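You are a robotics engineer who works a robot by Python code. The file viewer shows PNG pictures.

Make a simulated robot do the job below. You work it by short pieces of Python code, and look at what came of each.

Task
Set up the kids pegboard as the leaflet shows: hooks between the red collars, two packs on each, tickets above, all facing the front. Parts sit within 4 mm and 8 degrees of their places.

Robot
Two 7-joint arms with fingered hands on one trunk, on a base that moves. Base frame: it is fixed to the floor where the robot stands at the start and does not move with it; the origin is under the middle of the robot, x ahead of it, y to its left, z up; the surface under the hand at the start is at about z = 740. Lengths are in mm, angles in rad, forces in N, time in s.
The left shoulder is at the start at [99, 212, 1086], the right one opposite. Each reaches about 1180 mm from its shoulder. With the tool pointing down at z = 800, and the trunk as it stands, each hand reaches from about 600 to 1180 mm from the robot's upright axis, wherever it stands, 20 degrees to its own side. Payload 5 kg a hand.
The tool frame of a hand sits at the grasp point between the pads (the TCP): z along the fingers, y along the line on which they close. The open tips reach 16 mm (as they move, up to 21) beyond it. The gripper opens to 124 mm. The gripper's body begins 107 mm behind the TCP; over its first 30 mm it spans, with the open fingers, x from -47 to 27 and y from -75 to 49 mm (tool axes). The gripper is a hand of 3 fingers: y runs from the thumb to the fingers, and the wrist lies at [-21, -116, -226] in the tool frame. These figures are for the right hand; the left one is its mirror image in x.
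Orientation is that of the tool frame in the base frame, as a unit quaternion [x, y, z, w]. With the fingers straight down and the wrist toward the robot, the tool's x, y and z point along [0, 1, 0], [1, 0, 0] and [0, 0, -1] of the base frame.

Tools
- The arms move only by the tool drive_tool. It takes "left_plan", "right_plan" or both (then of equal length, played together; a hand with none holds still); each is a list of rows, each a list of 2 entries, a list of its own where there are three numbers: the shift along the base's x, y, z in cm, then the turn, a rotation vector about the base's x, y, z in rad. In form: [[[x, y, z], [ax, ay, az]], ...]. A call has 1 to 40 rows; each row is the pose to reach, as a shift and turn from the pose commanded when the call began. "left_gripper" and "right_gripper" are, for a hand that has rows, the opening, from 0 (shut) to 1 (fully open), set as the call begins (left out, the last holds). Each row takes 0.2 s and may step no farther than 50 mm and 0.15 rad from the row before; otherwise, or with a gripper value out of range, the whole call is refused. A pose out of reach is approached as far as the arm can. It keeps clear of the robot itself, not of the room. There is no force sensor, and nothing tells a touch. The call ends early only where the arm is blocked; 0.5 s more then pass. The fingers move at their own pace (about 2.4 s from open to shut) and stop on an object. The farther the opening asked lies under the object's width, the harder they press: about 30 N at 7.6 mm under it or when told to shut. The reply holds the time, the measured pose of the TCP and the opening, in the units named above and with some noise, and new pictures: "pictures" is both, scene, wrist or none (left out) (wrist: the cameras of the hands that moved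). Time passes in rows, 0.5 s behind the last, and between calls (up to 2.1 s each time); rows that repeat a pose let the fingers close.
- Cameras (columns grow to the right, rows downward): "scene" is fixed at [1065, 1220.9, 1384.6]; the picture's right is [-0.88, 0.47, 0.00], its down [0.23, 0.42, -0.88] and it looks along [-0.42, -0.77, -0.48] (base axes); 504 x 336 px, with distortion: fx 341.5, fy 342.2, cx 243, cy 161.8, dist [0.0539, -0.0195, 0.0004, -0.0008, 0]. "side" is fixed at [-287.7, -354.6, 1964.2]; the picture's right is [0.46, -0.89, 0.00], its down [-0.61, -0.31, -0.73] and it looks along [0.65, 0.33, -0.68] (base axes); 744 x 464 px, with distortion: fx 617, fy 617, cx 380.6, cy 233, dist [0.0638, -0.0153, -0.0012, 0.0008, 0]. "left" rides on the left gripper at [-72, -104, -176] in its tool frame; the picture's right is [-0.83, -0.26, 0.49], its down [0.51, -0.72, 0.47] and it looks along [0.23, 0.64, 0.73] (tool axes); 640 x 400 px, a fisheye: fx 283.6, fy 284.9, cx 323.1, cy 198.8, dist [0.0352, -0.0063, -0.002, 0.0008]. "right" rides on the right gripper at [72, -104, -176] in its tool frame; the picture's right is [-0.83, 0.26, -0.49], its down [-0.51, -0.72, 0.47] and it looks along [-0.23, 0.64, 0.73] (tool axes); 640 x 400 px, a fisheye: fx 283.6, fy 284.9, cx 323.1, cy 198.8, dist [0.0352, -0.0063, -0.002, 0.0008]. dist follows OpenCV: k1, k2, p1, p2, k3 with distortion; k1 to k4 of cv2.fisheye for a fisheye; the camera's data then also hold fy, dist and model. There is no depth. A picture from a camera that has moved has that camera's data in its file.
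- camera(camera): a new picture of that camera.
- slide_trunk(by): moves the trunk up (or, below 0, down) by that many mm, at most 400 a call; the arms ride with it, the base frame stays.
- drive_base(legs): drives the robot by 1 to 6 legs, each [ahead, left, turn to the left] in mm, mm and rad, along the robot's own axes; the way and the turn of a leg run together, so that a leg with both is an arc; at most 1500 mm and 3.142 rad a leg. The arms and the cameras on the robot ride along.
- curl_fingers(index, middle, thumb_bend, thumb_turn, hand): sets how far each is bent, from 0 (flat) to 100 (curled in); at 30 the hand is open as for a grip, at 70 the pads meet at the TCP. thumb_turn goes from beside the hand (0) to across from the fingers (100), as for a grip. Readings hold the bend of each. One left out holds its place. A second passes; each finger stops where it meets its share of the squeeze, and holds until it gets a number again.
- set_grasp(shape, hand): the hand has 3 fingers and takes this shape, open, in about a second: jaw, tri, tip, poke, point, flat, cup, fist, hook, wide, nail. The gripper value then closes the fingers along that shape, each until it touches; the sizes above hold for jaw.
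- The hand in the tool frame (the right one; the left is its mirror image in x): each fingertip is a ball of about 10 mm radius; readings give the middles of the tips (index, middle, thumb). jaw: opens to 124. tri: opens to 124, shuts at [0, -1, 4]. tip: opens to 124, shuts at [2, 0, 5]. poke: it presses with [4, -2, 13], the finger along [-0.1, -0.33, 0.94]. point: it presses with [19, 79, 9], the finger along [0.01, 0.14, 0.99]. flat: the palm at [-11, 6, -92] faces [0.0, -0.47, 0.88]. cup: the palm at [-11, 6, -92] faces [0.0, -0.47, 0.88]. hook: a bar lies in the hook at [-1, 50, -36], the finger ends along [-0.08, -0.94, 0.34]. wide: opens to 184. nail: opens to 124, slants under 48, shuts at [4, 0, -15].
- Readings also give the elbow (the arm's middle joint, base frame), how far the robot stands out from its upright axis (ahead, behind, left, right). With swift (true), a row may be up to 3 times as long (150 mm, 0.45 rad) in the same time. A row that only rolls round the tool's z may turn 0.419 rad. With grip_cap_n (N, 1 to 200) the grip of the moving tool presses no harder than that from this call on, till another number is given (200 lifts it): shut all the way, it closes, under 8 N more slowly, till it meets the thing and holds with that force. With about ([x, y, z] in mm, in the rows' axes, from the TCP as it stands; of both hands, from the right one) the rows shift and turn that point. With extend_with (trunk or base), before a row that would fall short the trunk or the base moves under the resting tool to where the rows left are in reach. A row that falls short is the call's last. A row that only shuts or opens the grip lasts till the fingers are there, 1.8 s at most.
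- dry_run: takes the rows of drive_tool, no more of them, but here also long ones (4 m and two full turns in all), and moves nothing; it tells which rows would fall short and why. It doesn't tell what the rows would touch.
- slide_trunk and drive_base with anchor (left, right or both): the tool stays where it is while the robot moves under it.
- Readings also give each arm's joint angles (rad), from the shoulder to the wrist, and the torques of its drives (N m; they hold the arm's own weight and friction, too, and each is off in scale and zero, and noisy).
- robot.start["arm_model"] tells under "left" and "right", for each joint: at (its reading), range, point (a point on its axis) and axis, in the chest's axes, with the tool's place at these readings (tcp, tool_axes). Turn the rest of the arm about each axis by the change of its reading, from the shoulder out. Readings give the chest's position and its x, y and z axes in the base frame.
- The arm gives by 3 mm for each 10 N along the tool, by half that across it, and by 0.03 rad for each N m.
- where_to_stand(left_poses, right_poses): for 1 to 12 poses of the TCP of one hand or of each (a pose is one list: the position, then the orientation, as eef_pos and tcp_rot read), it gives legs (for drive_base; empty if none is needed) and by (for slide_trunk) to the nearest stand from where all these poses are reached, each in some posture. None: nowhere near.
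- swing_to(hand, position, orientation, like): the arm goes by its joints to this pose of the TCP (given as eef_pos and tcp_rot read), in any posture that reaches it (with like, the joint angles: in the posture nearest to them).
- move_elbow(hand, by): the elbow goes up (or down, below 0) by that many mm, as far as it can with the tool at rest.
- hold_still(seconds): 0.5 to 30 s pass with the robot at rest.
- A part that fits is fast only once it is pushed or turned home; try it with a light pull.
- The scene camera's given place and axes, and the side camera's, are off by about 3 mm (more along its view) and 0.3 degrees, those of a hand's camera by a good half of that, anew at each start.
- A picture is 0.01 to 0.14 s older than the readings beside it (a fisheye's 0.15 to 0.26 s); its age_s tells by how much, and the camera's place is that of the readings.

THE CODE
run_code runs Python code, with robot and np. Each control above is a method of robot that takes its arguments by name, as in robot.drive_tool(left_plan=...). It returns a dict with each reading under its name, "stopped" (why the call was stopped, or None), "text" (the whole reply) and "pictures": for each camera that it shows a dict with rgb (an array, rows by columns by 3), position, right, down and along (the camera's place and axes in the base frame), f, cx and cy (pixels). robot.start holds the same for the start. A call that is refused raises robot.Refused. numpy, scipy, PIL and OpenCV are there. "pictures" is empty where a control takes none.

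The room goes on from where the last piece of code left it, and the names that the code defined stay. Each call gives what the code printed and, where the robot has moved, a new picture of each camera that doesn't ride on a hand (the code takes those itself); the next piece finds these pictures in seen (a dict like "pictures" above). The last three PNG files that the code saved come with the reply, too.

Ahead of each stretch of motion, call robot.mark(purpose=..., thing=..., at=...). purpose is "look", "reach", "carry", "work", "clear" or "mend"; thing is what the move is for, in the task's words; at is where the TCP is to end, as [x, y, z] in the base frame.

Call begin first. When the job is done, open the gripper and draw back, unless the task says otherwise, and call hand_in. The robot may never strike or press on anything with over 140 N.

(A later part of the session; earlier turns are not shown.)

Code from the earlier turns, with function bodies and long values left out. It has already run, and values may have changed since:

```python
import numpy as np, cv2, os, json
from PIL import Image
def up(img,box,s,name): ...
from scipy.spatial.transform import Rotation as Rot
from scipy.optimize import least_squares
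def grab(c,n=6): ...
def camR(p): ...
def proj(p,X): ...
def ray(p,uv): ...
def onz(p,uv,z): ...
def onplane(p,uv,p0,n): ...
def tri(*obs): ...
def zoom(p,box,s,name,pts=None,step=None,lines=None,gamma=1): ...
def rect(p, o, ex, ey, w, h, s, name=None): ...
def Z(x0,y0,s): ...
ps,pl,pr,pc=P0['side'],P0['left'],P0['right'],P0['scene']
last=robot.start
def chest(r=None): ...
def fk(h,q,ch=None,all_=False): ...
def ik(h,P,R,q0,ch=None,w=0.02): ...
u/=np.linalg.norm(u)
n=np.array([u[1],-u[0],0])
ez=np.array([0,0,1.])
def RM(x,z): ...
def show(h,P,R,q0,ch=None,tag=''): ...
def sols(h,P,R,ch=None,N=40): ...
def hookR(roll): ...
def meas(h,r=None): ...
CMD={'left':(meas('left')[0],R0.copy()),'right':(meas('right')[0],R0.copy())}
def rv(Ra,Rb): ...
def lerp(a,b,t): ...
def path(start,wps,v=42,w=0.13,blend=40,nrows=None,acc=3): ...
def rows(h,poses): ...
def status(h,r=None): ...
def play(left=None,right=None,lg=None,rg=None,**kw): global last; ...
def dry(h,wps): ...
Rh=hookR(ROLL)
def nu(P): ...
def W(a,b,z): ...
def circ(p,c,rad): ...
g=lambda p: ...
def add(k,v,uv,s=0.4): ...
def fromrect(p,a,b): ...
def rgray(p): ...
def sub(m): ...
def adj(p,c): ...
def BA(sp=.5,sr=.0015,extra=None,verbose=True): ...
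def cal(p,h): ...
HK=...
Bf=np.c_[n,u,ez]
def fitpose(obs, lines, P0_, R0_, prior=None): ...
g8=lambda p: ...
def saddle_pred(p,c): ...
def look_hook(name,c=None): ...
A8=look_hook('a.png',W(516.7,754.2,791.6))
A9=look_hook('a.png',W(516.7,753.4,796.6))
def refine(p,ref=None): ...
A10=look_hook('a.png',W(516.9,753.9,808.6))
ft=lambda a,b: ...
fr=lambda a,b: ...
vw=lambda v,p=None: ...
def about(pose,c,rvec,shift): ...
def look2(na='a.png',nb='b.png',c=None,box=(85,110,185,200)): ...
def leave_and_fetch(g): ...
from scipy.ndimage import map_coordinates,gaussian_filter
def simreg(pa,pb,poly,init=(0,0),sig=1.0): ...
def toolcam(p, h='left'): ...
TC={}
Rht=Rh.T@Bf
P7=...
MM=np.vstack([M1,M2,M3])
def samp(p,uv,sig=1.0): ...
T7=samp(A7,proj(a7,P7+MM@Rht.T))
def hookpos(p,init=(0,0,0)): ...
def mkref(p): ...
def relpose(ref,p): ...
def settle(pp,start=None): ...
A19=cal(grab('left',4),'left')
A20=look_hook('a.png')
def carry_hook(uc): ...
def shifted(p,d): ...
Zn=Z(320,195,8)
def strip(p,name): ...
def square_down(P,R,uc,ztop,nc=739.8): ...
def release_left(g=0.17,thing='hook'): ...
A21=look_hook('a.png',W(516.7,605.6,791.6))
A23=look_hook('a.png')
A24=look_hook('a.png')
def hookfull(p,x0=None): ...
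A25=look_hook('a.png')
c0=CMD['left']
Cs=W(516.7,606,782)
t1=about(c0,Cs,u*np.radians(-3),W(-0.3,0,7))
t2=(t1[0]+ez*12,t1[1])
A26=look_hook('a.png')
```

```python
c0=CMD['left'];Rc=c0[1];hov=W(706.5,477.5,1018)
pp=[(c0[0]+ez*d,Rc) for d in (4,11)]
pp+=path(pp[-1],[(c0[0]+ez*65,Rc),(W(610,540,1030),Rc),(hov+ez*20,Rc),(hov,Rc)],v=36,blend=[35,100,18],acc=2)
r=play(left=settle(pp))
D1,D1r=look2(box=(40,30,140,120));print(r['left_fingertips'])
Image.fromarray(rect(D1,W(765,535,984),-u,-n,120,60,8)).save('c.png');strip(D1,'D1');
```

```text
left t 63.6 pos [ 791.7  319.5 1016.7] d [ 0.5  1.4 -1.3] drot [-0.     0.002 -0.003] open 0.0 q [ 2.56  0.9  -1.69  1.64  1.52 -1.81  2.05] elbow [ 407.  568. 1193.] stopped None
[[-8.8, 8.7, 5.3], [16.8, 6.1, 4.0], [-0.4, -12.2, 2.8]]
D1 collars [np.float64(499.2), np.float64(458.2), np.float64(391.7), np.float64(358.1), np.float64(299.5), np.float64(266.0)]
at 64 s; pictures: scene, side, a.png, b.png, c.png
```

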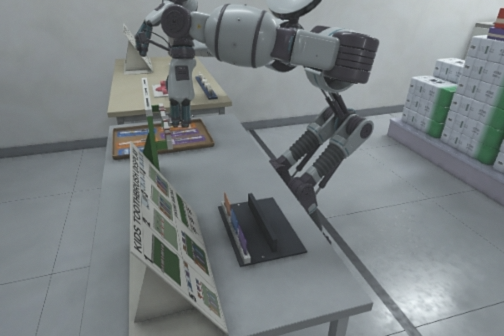

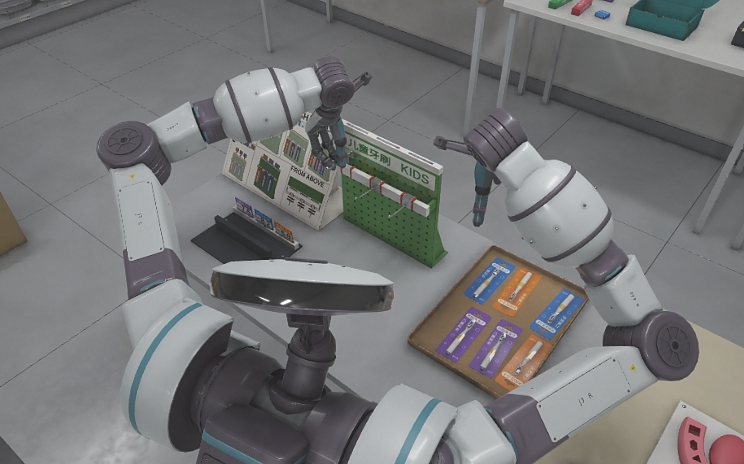

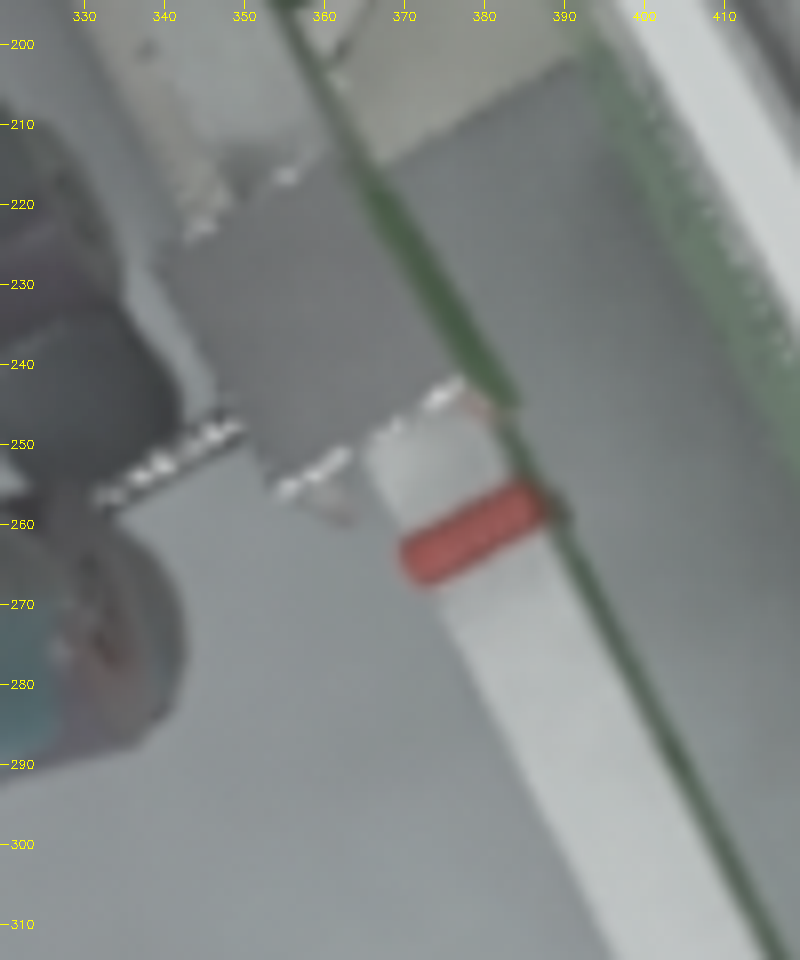

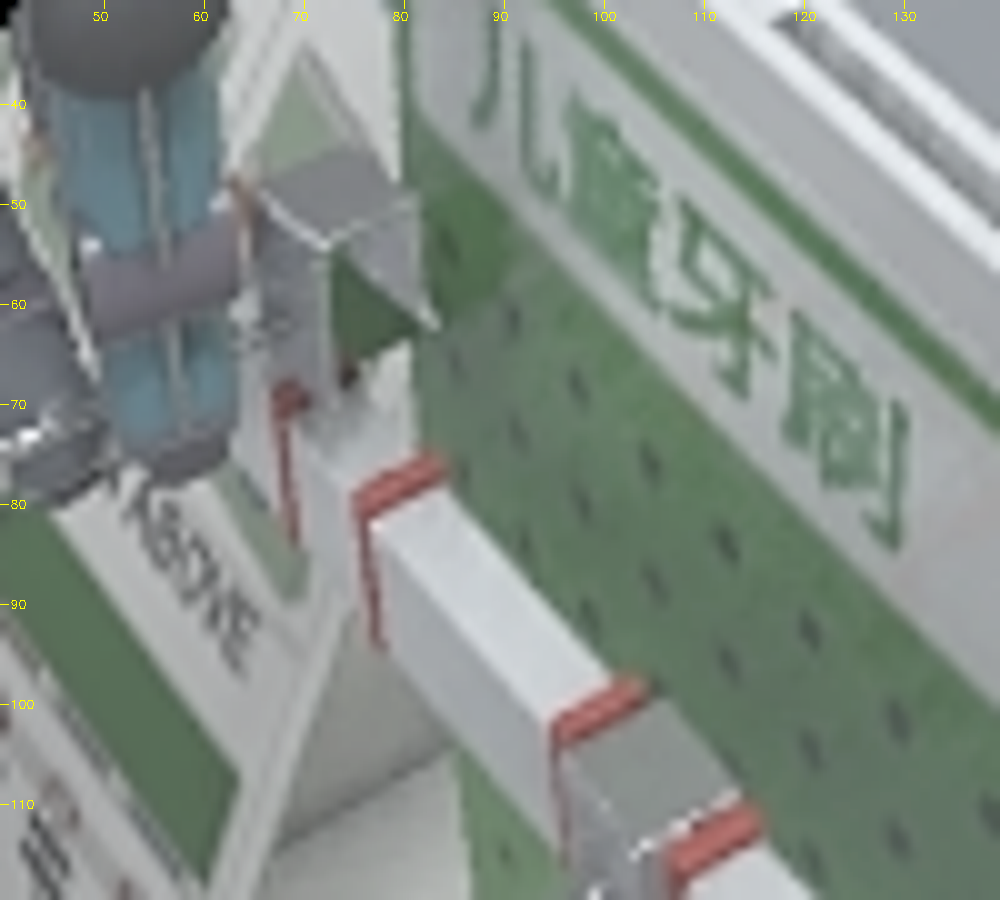

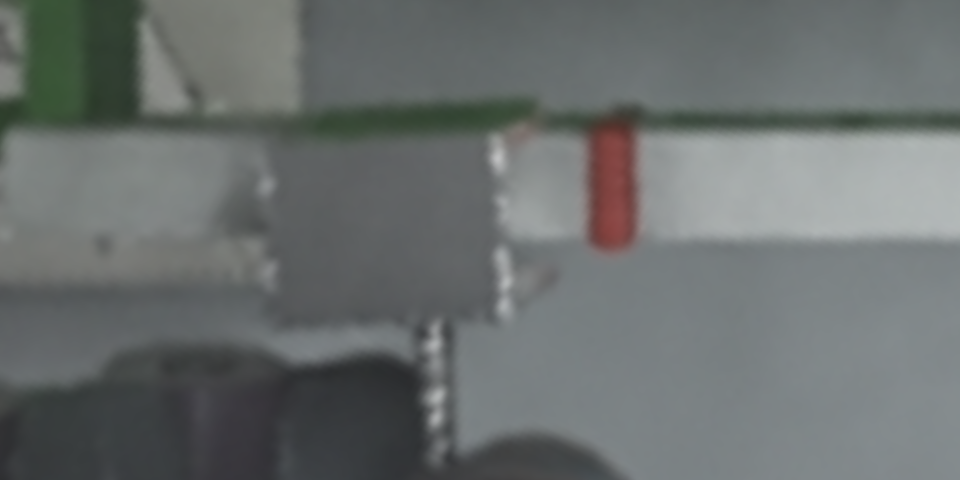

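```python
Zp=Z(40,30,10);d1s=shifted(D1,W(-1.2,0,0))
obs=[(d1s,HK[k],Zn(*p),s) for k,p,s in [('FL',(150,262),.6),('BL',(335,150),.8),('BR',(468,380),.4),('FR',(278,500),.4)]]+[(D1r,HK[k],Zp(*p),.4) for k,p in dict(FL=(255,192),BL=(347,148),BR=(417,200),FR=(327,247)).items()]+[(D1r,(-8.3,-12.4,-29),Zp(340,408),1),(d1s,(-8.3,-12.4,-29),Zn(350,520),.6)]
P,R,res,sd=fitpose(obs,[(d1s,HK['root'],(-65,0,-16),Zn(*p),.7) for p in[(110,500),(230,428)]]+[(D1r,HK['root'],(-65,0,-16),Zp(30,436),.5)],W(741,475,1025),Bf)
print(nu(P),np.degrees(Rot.from_matrix(Bf.T@R).as_rotvec()).round(1),res.round(1),sd.round(2))
```

```text
[ 741.3  478.4 1028.8] [-4.4  2.9  3.8] [-0.9 -0.6 -1.9 -0.5 -0.2  0.8  1.1 -0.8 -0.9 -0.6  1.4 -0.3  2.   0.7
 -1.4  0.2 -0.1  0.3  0.6  1.5 -0.5 -0.5  0.7] [0.15 0.18 0.37 0.01 0.01 0.01]
at 64 s; pictures: none, as the robot has not moved
```

```python
r=square_down(P,R,474.7,1006,nc=740.3)
D2,D2r=look2(c=W(740.3,474.7,1006),box=(40,30,140,120));print(last['left_fingertips'])
Image.fromarray(rect(D2,W(765,535,984),-u,-n,120,60,8)).save('c.png')
```

```text
left t 65.3 pos [789.8 318.5 994.1] d [-1.   0.8  0.5] drot [-0.002  0.005  0.005] open 0.0 q [ 2.54  0.92 -1.71  1.72  1.42 -1.77  2.05] elbow [ 398.  572. 1187.] stopped None
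[[-9.1, 7.7, 4.3], [15.6, 6.7, 5.1], [0.1, -10.8, 4.6]]
at 65 s; pictures: scene, side, a.png, b.png, c.png
```

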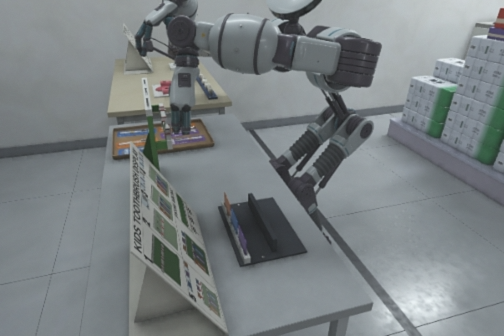

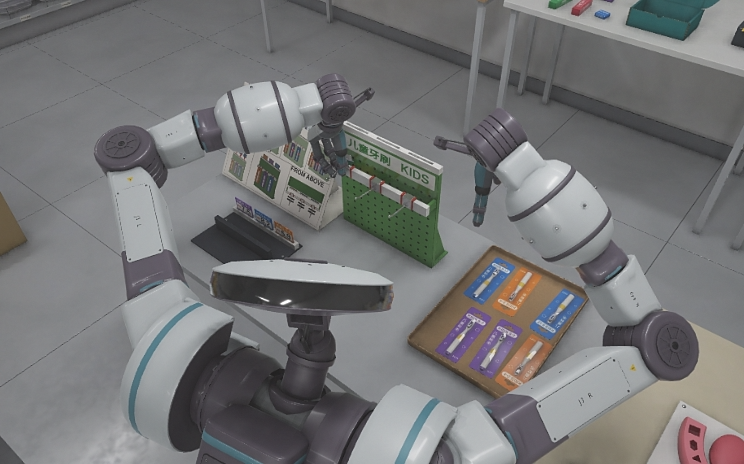

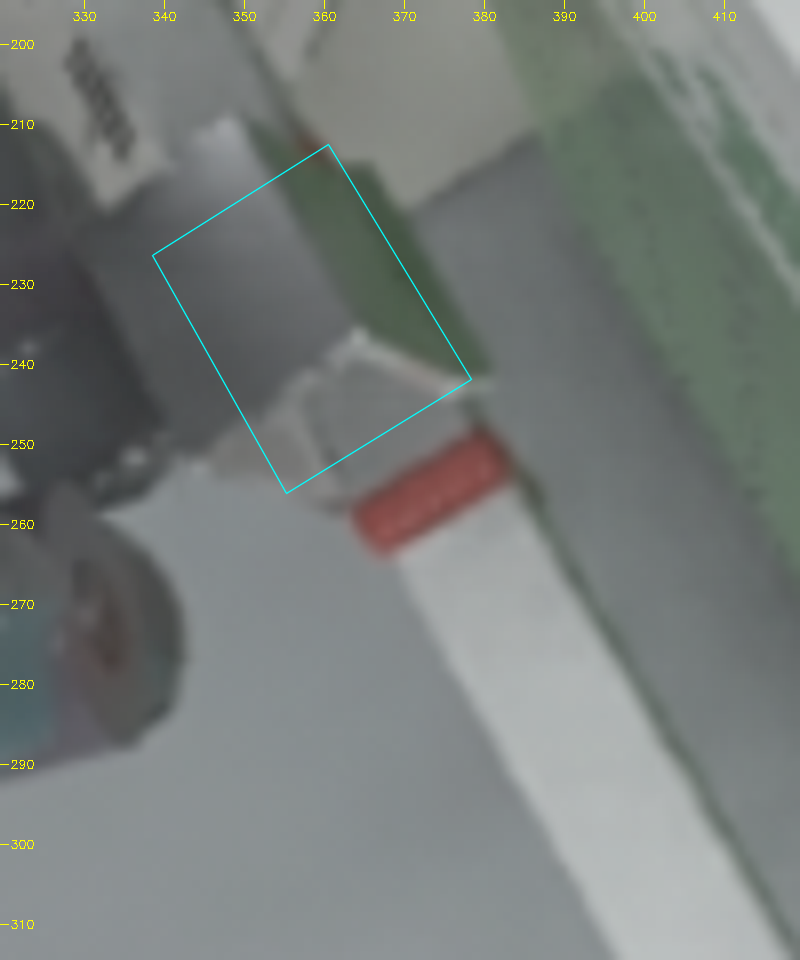

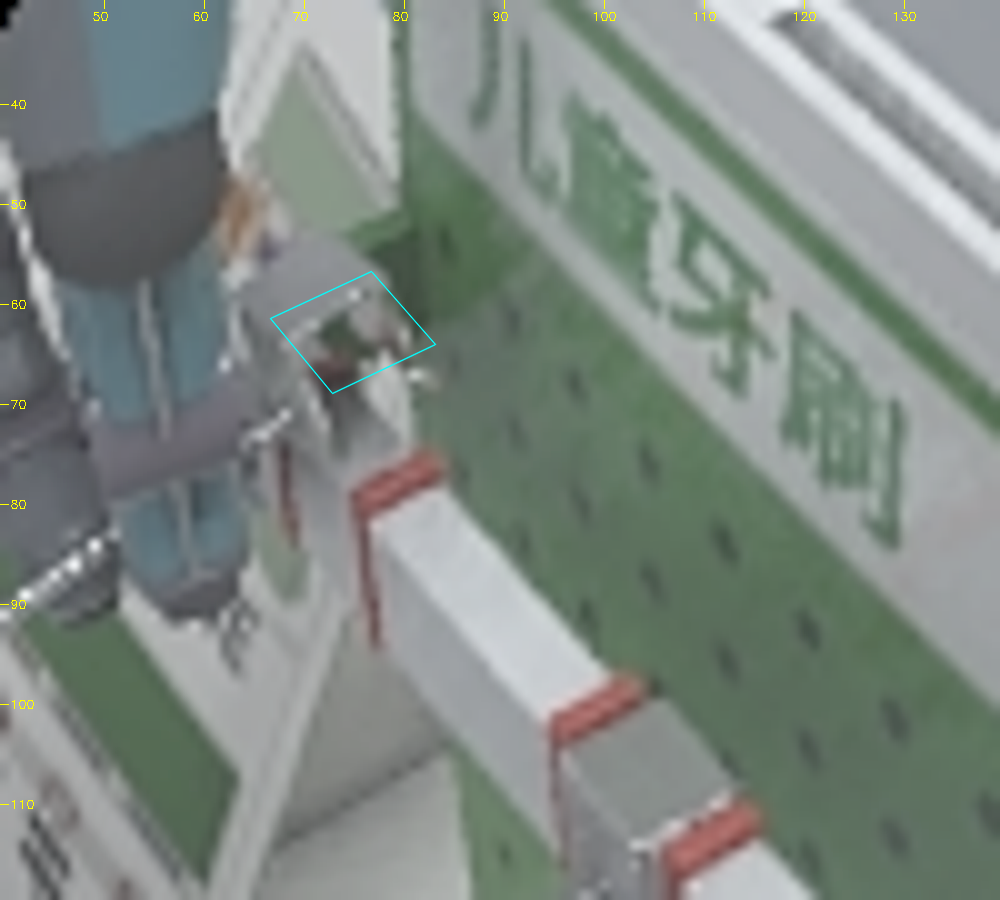

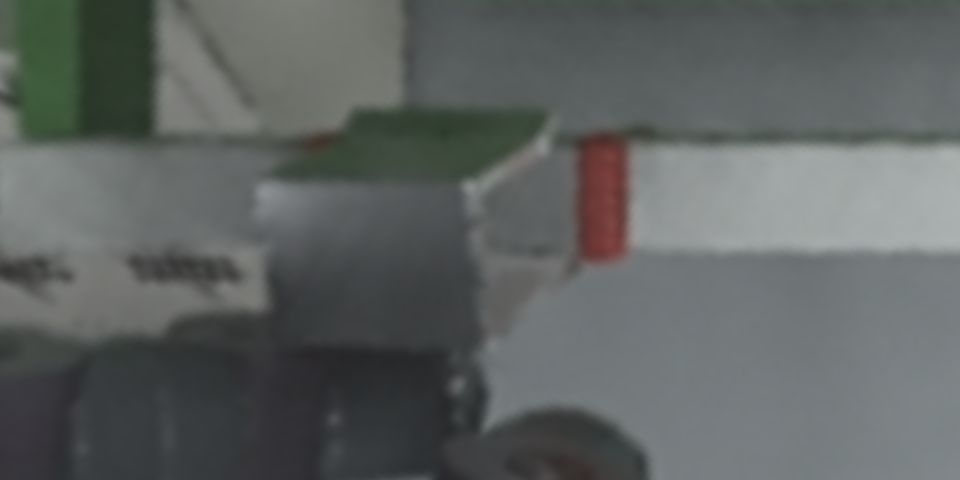

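```python
d2s=shifted(D2,W(0.2,-0.3,0));strip(D2,'D2')
obs=[(d2s,HK[k],Zn(*p),s) for k,p,s in [('FL',(72,240),.8),('BL',(237,115),.5),('BR',(360,335),.4),('FR',(197,468),.5)]]+[(D2r,HK[k],Zp(*p),s) for k,p,s in [('BL',(315,232),.6),('BR',(378,280),.6),('FR',(288,332),.7)]]+[(D2r,(-8.3,-12.4,-29),Zp(333,455),1),(d2s,(-8.3,-12.4,-29),Zn(345,515),.6),(d2s,(11.5,-12.4,-23),Zn(487,383),.7),(d2s,(11.5,12.4,-23),Zn(372,165),.7),(D2r,(11.5,-12.4,-23),Zp(432,380),.7)]
P,R,res,sd=fitpose(obs,[(D2r,HK['root'],(-65,0,-16),Zp(*p),.5) for p in [(30,595),(100,545)]]+[(d2s,HK['root'],(-65,0,-16),Zn(120,485),1)],W(741,475,1012),Bf)
print(nu(P),np.degrees(Rot.from_matrix(Bf.T@R).as_rotvec()).round(1),res.round(1),sd.round(2))
pm,Rm=meas('left')
for k,m in [('front leg end L',(-7.5,12.4,-29)),('front leg end R',(-7.5,-12.4,-29)),('knee L',(7.5,12.4,-18)),('knee R',(7.5,-12.4,-18)),('lip L',(10.5,12.4,-23)),('lip R',(10.5,-12.4,-23)),('rod i',(-26,0,-17)),('rod t',(-34,0,-17)),('rod m',(-50,0,-16.5))]:
    X=P+R@np.array(m);print(k,nu(X),(Rm.T@(X-pm)).round(1))
zoom(D2,(320,195,400,275),12,'a.png',gamma=.7);zoom(D2r,(45,45,95,95),18,'b.png',gamma=.7)
```

```text
D2 collars [np.float64(499.2), np.float64(459.1), np.float64(392.6), np.float64(359.1), np.float64(299.5), np.float64(266.0)]
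[ 735.4  478.6 1015.1] [-10.7 -10.7   1.3] [-0.4 -0.3 -1.4 -1.2  1.2  0.5 -2.4 -0.2  2.5 -0.6  2.2 -0.9  0.5  1.5
  2.2  3.   0.4  0.5  0.9 -0.4 -1.4  1.3  1.9  0.6  0.7  0.3 -1.7] [0.15 0.24 0.57 0.01 0.01 0.01]
front leg end L [733.4 485.2 983.4] [-26.6  12.7  10.2]
front leg end R [733.5 460.9 988. ] [-28.8 -11.8  12.5]
knee L [746.  487.8 996.8] [-40.3  12.8  -2.4]
knee R [ 746.2  463.5 1001.4] [-42.5 -11.8  -0. ]
lip L [749.9 487.1 992.5] [-43.8  13.5   2.2]
lip R [750.1 462.7 997.1] [-46.  -11.1   4.6]
rod i [713.  474.5 994. ] [-8.1 -2.2  1.6]
rod t [705.1 474.2 992.5] [-0.2 -2.8  2.5]
rod m [689.3 473.6 990.1] [15.7 -4.1  3.8]
at 65 s; pictures: a.png, b.png
```

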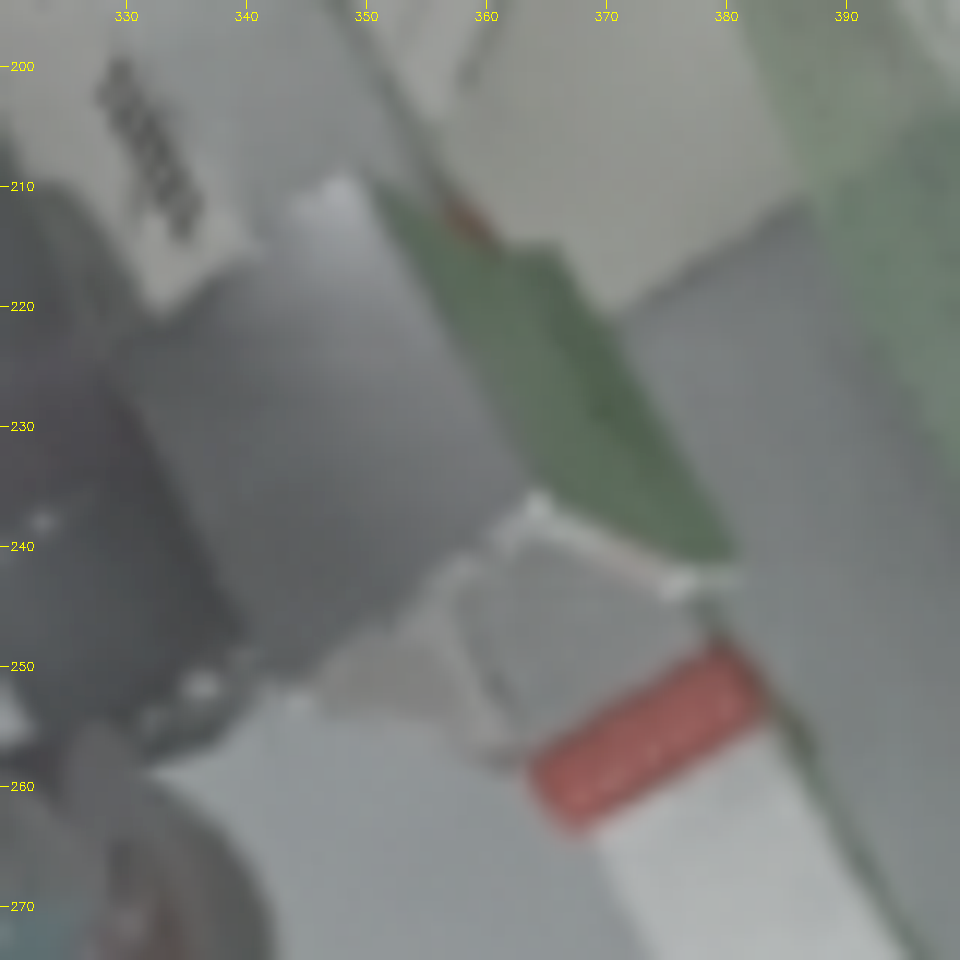

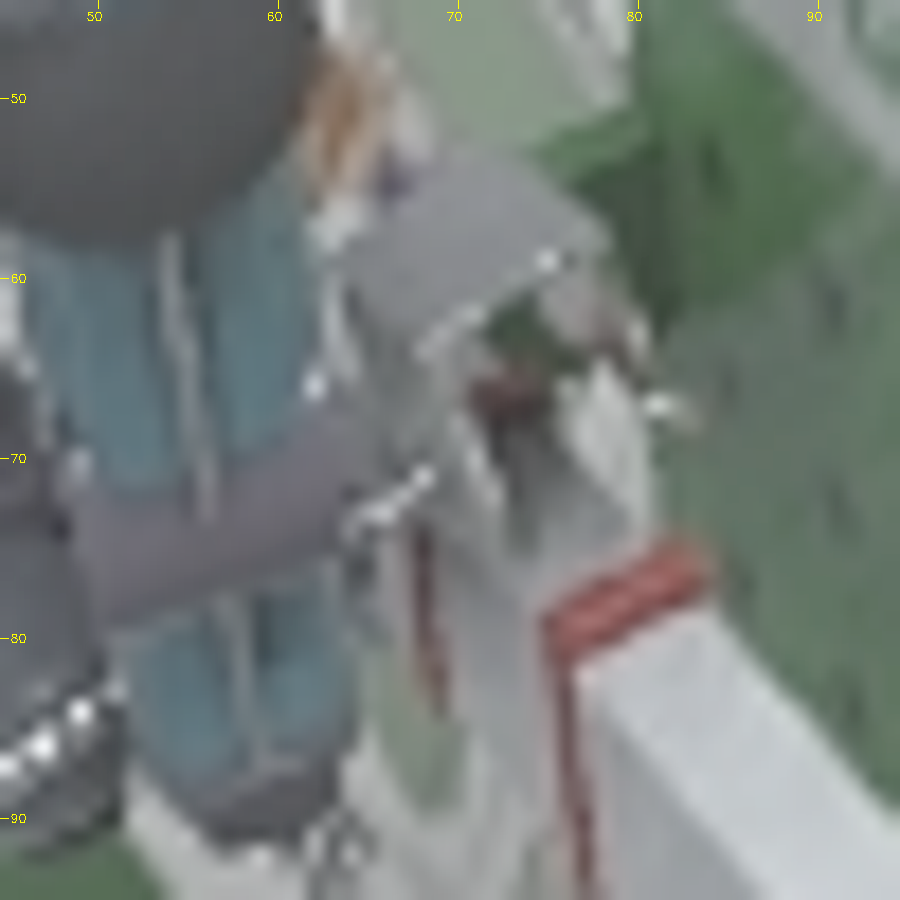

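```python
c0=CMD['left'];dcur=meas('left')[0]-c0[0]
E=P+R@np.array([-7.5,0,-29.])
Rt=Rot.from_rotvec(-n*np.radians(2)).as_matrix()@Bf
rvec=Rot.from_matrix(Rt@R.T).as_rotvec()
t1=about(c0,E-dcur,rvec*.35,W(730.8,474.0,E[2]+1.5)-E)
t2=about(c0,E-dcur,rvec,W(730.8,474.2,E[2]-2)-E)
t3=about(c0,E-dcur,rvec,W(732.2,474.2,977)-E)
print(nu(E),nu(t2[0]),nu(t3[0]));dry('left',[t1,t2,t3]);
```

```text
[733.4 473.1 985.7] [705.8 477.2 997.3] [707.2 477.2 990.6]
every row is in reach
left fingertips at the last pose, as now bent (base frame): [[802.0, 323.0, 984.0], [778.0, 329.0, 986.0], [788.0, 308.0, 988.0]]
at 65 s; pictures: scene, side
```

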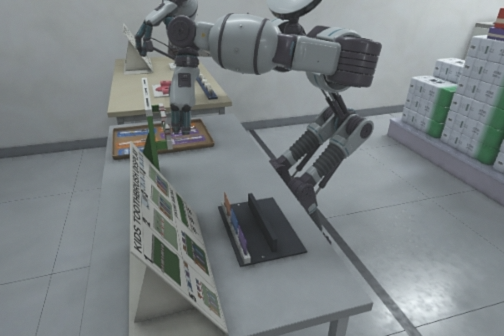

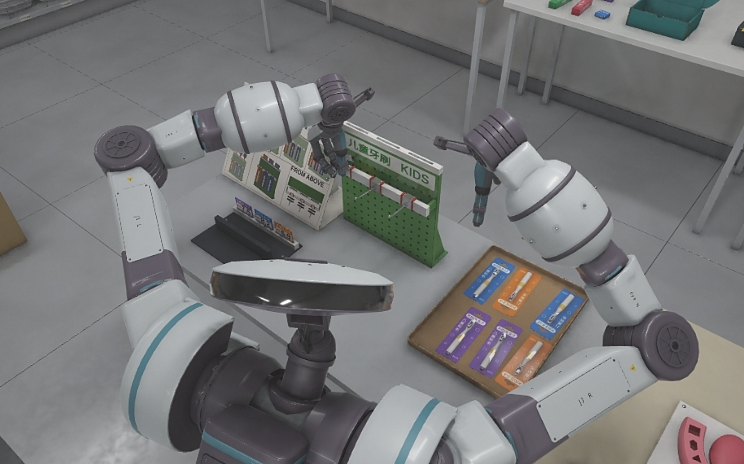

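```python
robot.mark(purpose='mend',thing='hook',at=t2[0].round().tolist())
r=play(left=settle(path(c0,[t1,t2],nrows=4,blend=1,acc=2)))
D3,D3r=look2(c=W(738.3,475,1013),box=(40,30,140,120));print(last['left_fingertips'])
Image.fromarray(rect(D3,W(765,535,984),-u,-n,120,60,8)).save('c.png');strip(D3,'D3');
```

```text
left t 66.6 pos [790.6 318.  996.5] d [ 0.2  0.1 -0.8] drot [0.004 0.    0.003] open 0.0 q [ 2.58  0.8  -1.79  1.63  1.4  -1.92  1.96] elbow [ 434.  533. 1212.] stopped None
[[-9.1, 7.7, 4.3], [16.3, 6.6, 5.0], [0.1, -10.8, 4.6]]
D3 collars [np.float64(499.2), np.float64(457.3), np.float64(390.8), np.float64(357.4), np.float64(299.5), np.float64(266.0)]
at 67 s; pictures: scene, side, a.png, b.png, c.png
```

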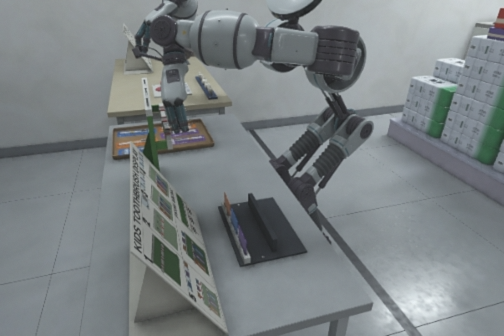

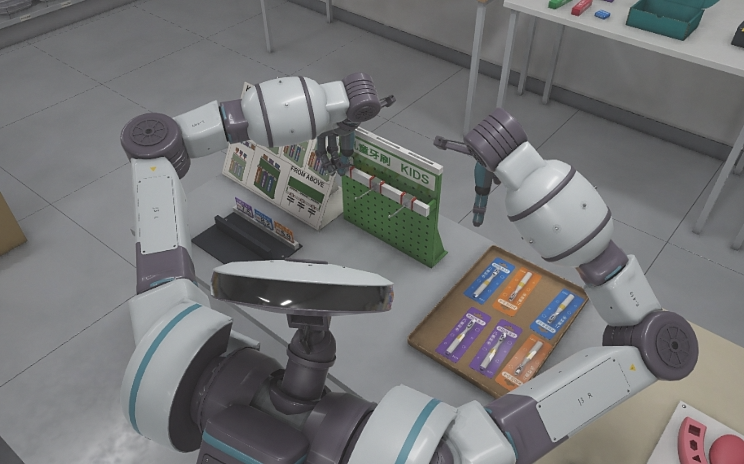

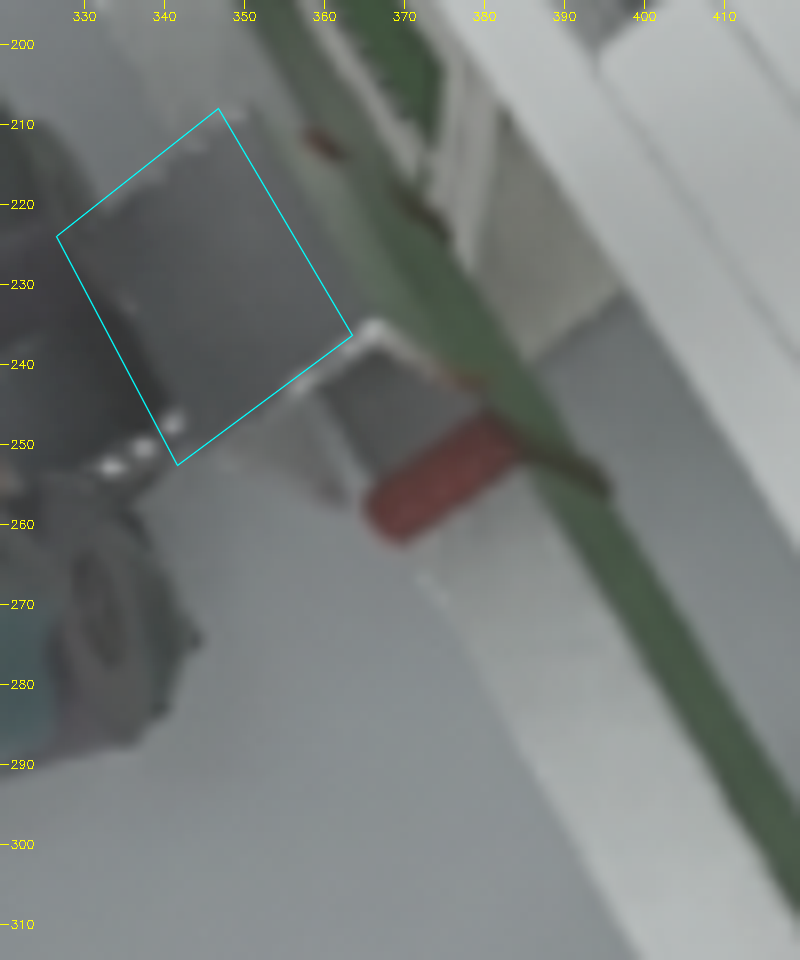

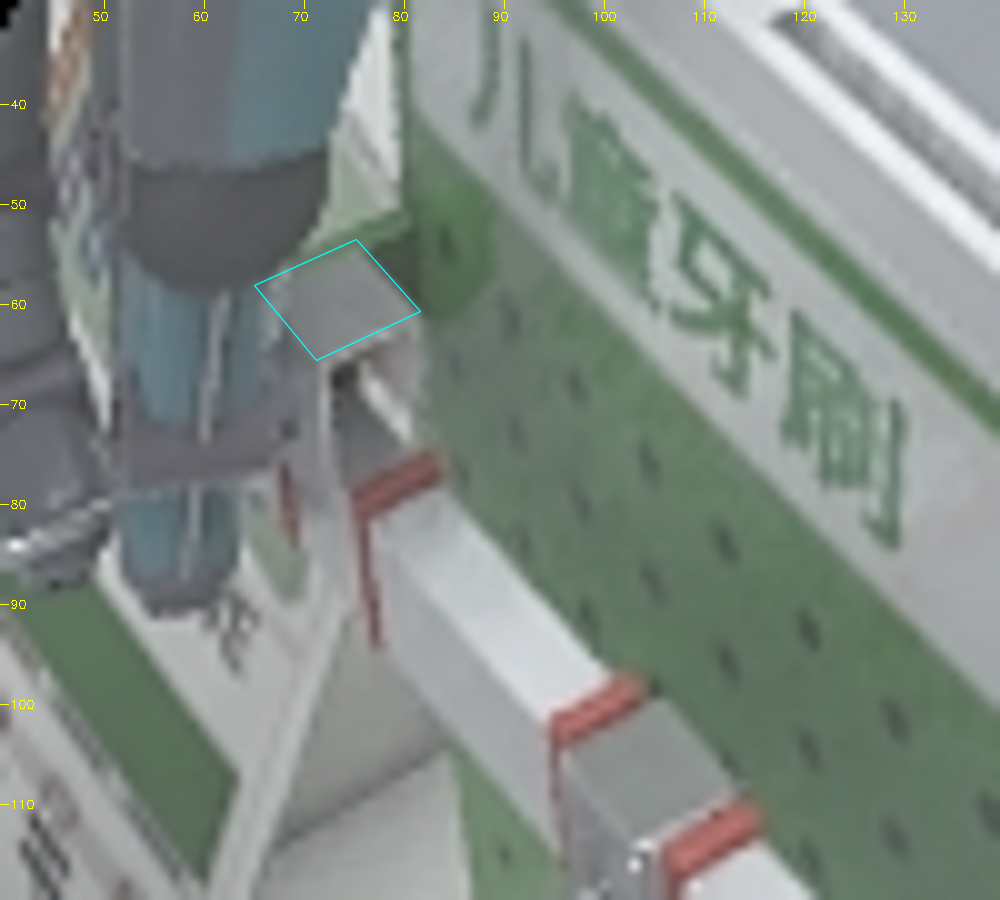

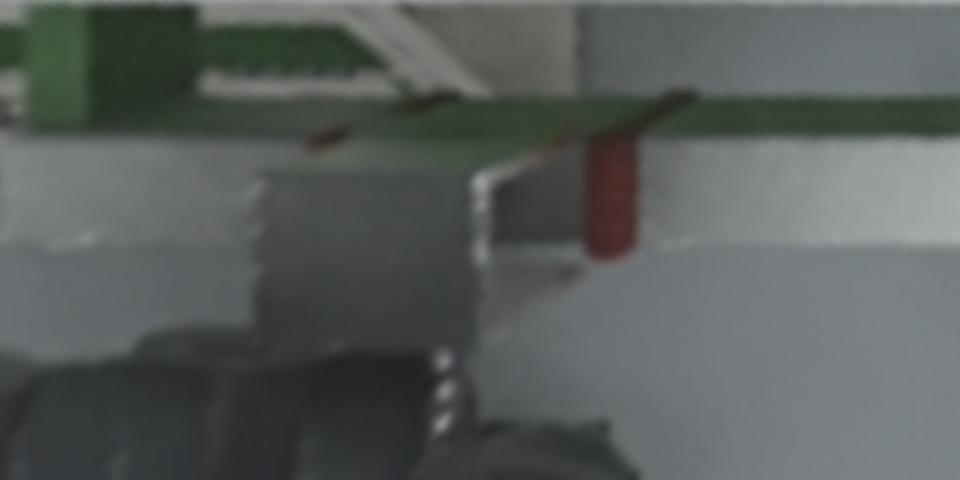

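```python
c0=CMD['left'];E=W(732,475.3,981)
t1=about(c0,E,n*np.radians(3.5),W(1.3,-0.7,-5));t2=(t1[0]+W(0.4,0,-19),t1[1])
robot.mark(purpose='carry',thing='hook',at=t2[0].round().tolist())
r=play(left=settle(path(c0,[t1,t2],nrows=5,blend=2,acc=2)))
D4,D4r=look2(c=W(740.8,474.7,985.8),box=(40,40,140,130));print(last['left_fingertips'])
Image.fromarray(rect(D4,W(765,535,985),-u,-n,120,60,8)).save('c.png');strip(D4,'D4');
```

```text
left t 67.9 pos [790.9 317.8 973.6] d [-0.8  1.9  0.2] drot [0.001 0.002 0.   ] open 0.0 q [ 2.55  0.79 -1.81  1.65  1.35 -1.92  1.98] elbow [ 440.  525. 1200.] stopped None
[[-9.1, 7.7, 4.3], [16.3, 6.6, 5.0], [0.2, -11.3, 2.5]]
D4 collars [np.float64(489.9), np.float64(456.1), np.float64(390.4), np.float64(357.4), np.float64(299.5), np.float64(266.0)]
at 68 s; pictures: scene, side, a.png, b.png, c.png
```

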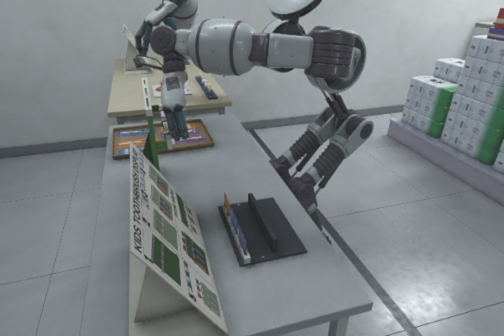

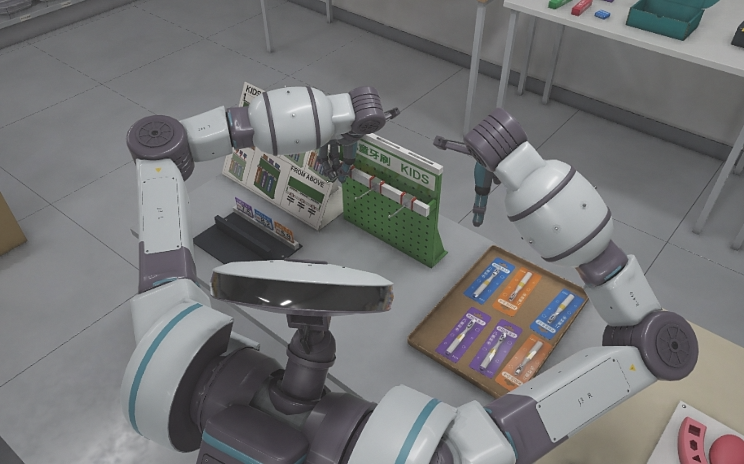

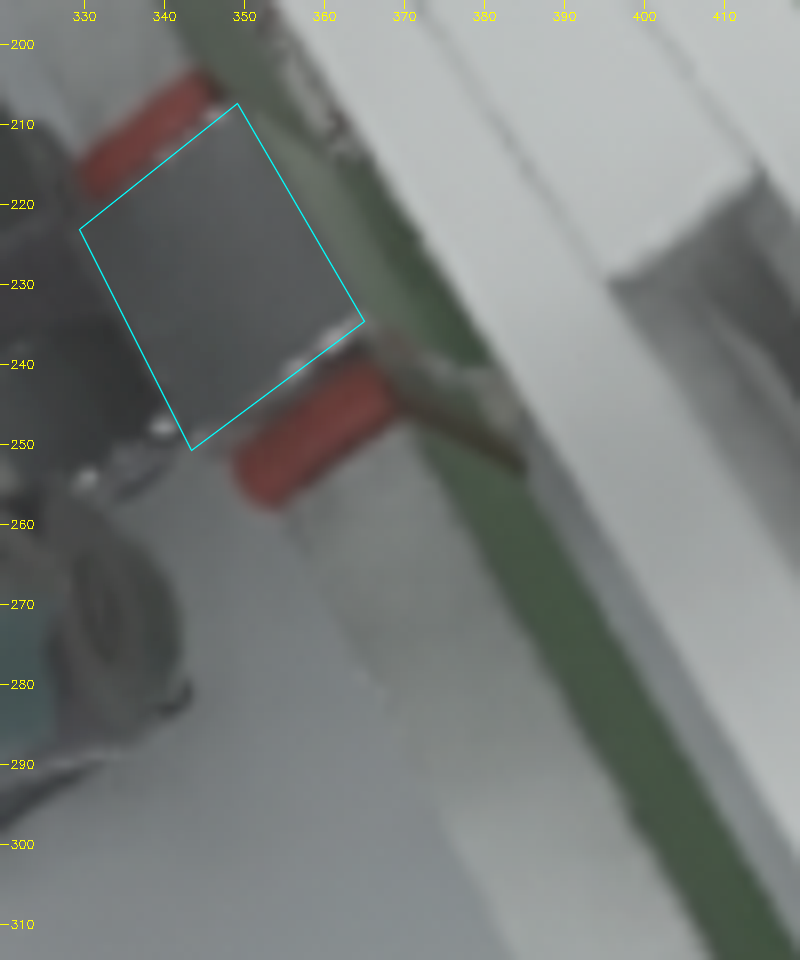

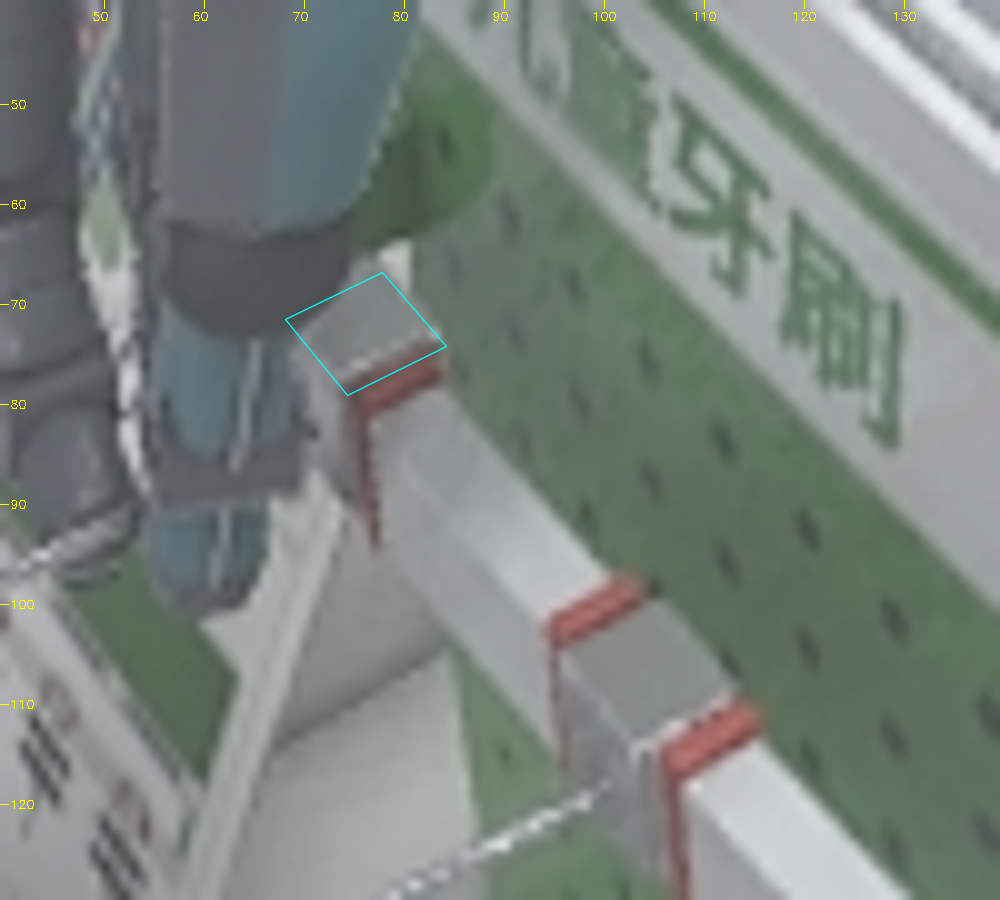

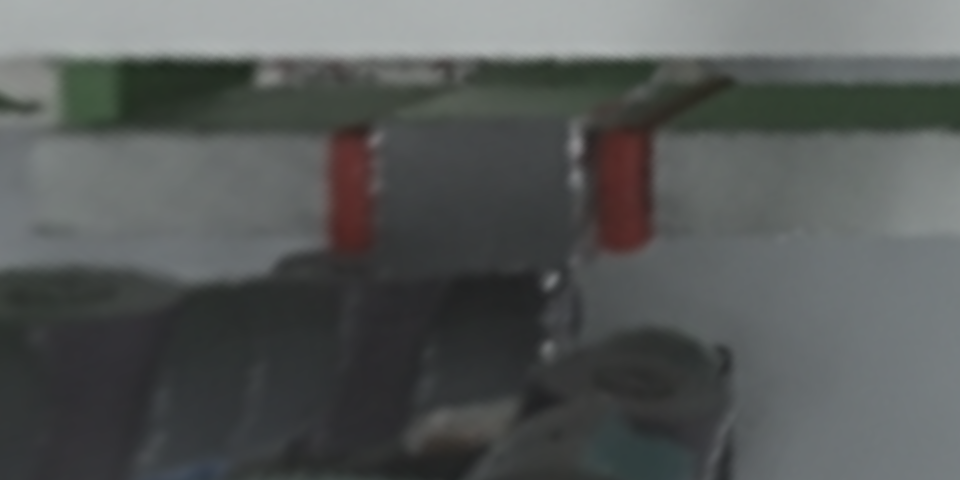

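```python
c0=CMD['left']
r=play(left=settle([(c0[0]+W(0.3,-1.2,-3.5),c0[1])],c0))
D5r=vw('pr',grab('right',4));zoom(D5r,(50,55,120,125),12,'b.png',gamma=.7,lines=saddle_pred(D5r,W(740.8,474.7,985.8))+saddle_pred(D5r,W(740.8,375,985.8)))
Rt0=RM(u,-ez)
def camat(h,P,R,base=None):
    q=dict(base or (pl if h=='left' else pr));t=TC[h]
    q.update(position=P+R@t['position'],right=R@t['right'],down=R@t['down'],along=R@t['along']);return q
for yaw,pit,camp in [(-30,12,(490,560,1090)),(-40,15,(490,580,1090)),(-25,20,(470,560,1080)),(-35,20,(460,590,1080))]:
    Rw=Rot.from_rotvec(ez*np.radians(yaw)).as_matrix()@Rot.from_rotvec(-u*np.radians(pit)).as_matrix()@Rt0
    Pw=W(*camp)-Rw@TC['left']['position'];q=camat('left',Pw,Rw)
    print(yaw,pit,'tcp',nu(Pw),'wrist',nu(Pw+Rw@[21,-116,-226]),proj(q,[W(662,uu,zz) for uu in (475,375,275) for zz in (975,820)]+[W(740,475,985),W(740,275,985)]).round().tolist())
    show('left',Pw,Rw,np.array(robot.start['left_joint angles']))
```

```text
left t 68.8 pos [790.7 314.1 969.7] d [-1.  -0.6 -0.2] drot [-0.     0.005  0.   ] open 0.0 q [ 2.57  0.78 -1.85  1.66  1.36 -1.9   2.  ] elbow [ 443.  524. 1210.] stopped None
-30 12 tcp [646.  554.  939.2] wrist [ 517.5  652.4 1136.2] [[350.0, 148.0], [415.0, 248.0], [416.0, 75.0], [458.0, 183.0], [458.0, 28.0], [489.0, 132.0], [296.0, 131.0], [403.0, 29.0]]
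 left [748. 406. 939.] q [ 1.24  0.83  0.02  1.79  1.36 -1.55 -0.38] err 0.0 0.0 elbow [310. 567. 847.] wrist [ 644.  529. 1136.]
-40 15 tcp [648.5 542.1 946.7] wrist [ 531.3  667.8 1135. ] [[337.0, 168.0], [406.0, 264.0], [391.0, 96.0], [440.0, 198.0], [425.0, 51.0], [463.0, 146.0], [281.0, 159.0], [373.0, 57.0]]
 left [748. 393. 947.] q [ 1.27  0.77  0.05  1.72  1.45 -1.62 -0.54] err 0.0 0.0 elbow [331. 548. 839.] wrist [ 660.  541. 1135.]
-25 20 tcp [643.7 559.3 949.9] wrist [ 483.8  657.1 1122.6] [[369.0, 158.0], [432.0, 264.0], [438.0, 92.0], [481.0, 203.0], [484.0, 48.0], [516.0, 153.0], [322.0, 141.0], [432.0, 49.0]]
 left [747. 411. 950.] q [ 1.15  0.75  0.18  1.85  1.3  -1.51 -0.36] err 0.0 0.0 elbow [300. 543. 808.] wrist [ 612.  541. 1122.]
-35 20 tcp [631.  559.2 949.9] wrist [ 490.4  683.2 1122.6] [[347.0, 159.0], [412.0, 259.0], [403.0, 97.0], [451.0, 199.0], [440.0, 57.0], [478.0, 151.0], [299.0, 151.0], [393.0, 62.0]]
 left [735. 414. 950.] q [ 1.18  0.72  0.21  1.78  1.41 -1.61 -0.51] err 0.0 0.0 elbow [314. 534. 807.] wrist [ 624.  565. 1122.]
at 69 s; pictures: scene, side, b.png
```

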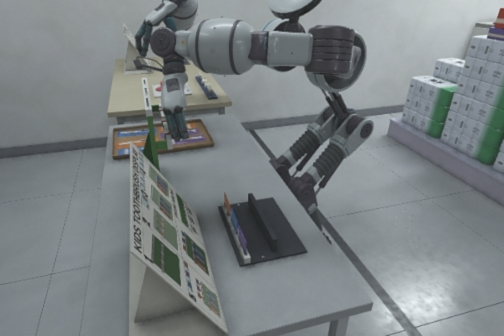

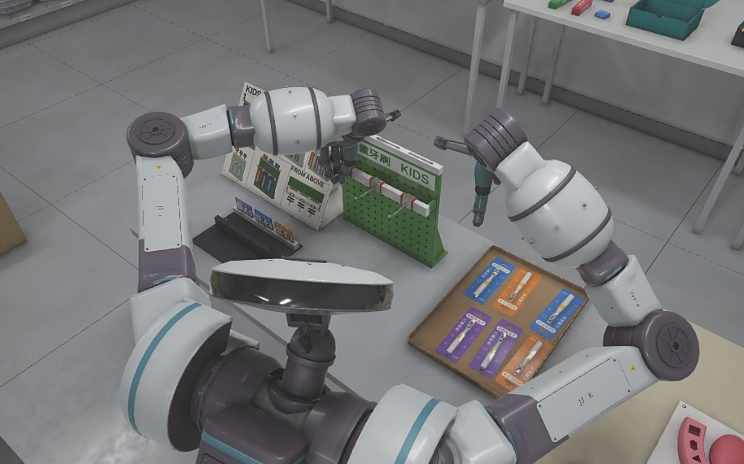

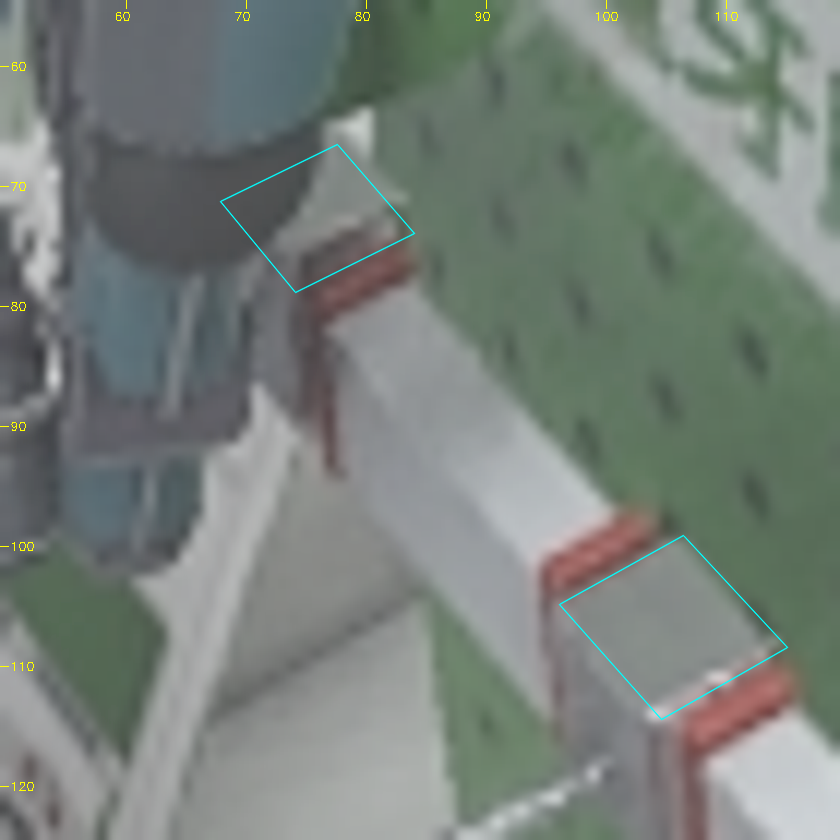

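```python
D5=cal(grab('left',6),'left');print(last['left_fingertips']);strip(D5,'D5')
zoom(D5,(315,190,395,270),12,'a.png',gamma=.6,lines=saddle_pred(D5,W(740.8,474.7,985.8)))
Image.fromarray((255*(np.vstack([rect(p,W(765,515,987),-u,-n,80,55,10) for p in (D4,D5)])/255.)**.6).astype(np.uint8)).save('c.png')
sc=cal(grab('scene',6),'scene');zoom(sc,(150,100,210,160),14,'b.png',gamma=.7)
```

```text
[[-8.6, 6.9, 4.6], [17.1, 4.0, 3.3], [-0.2, -6.9, 2.5]]
D5 collars [np.float64(492.0), np.float64(456.9), np.float64(389.9), np.float64(356.1), np.float64(299.5), np.float64(266.0)]
at 69 s; pictures: a.png, c.png, b.png
```

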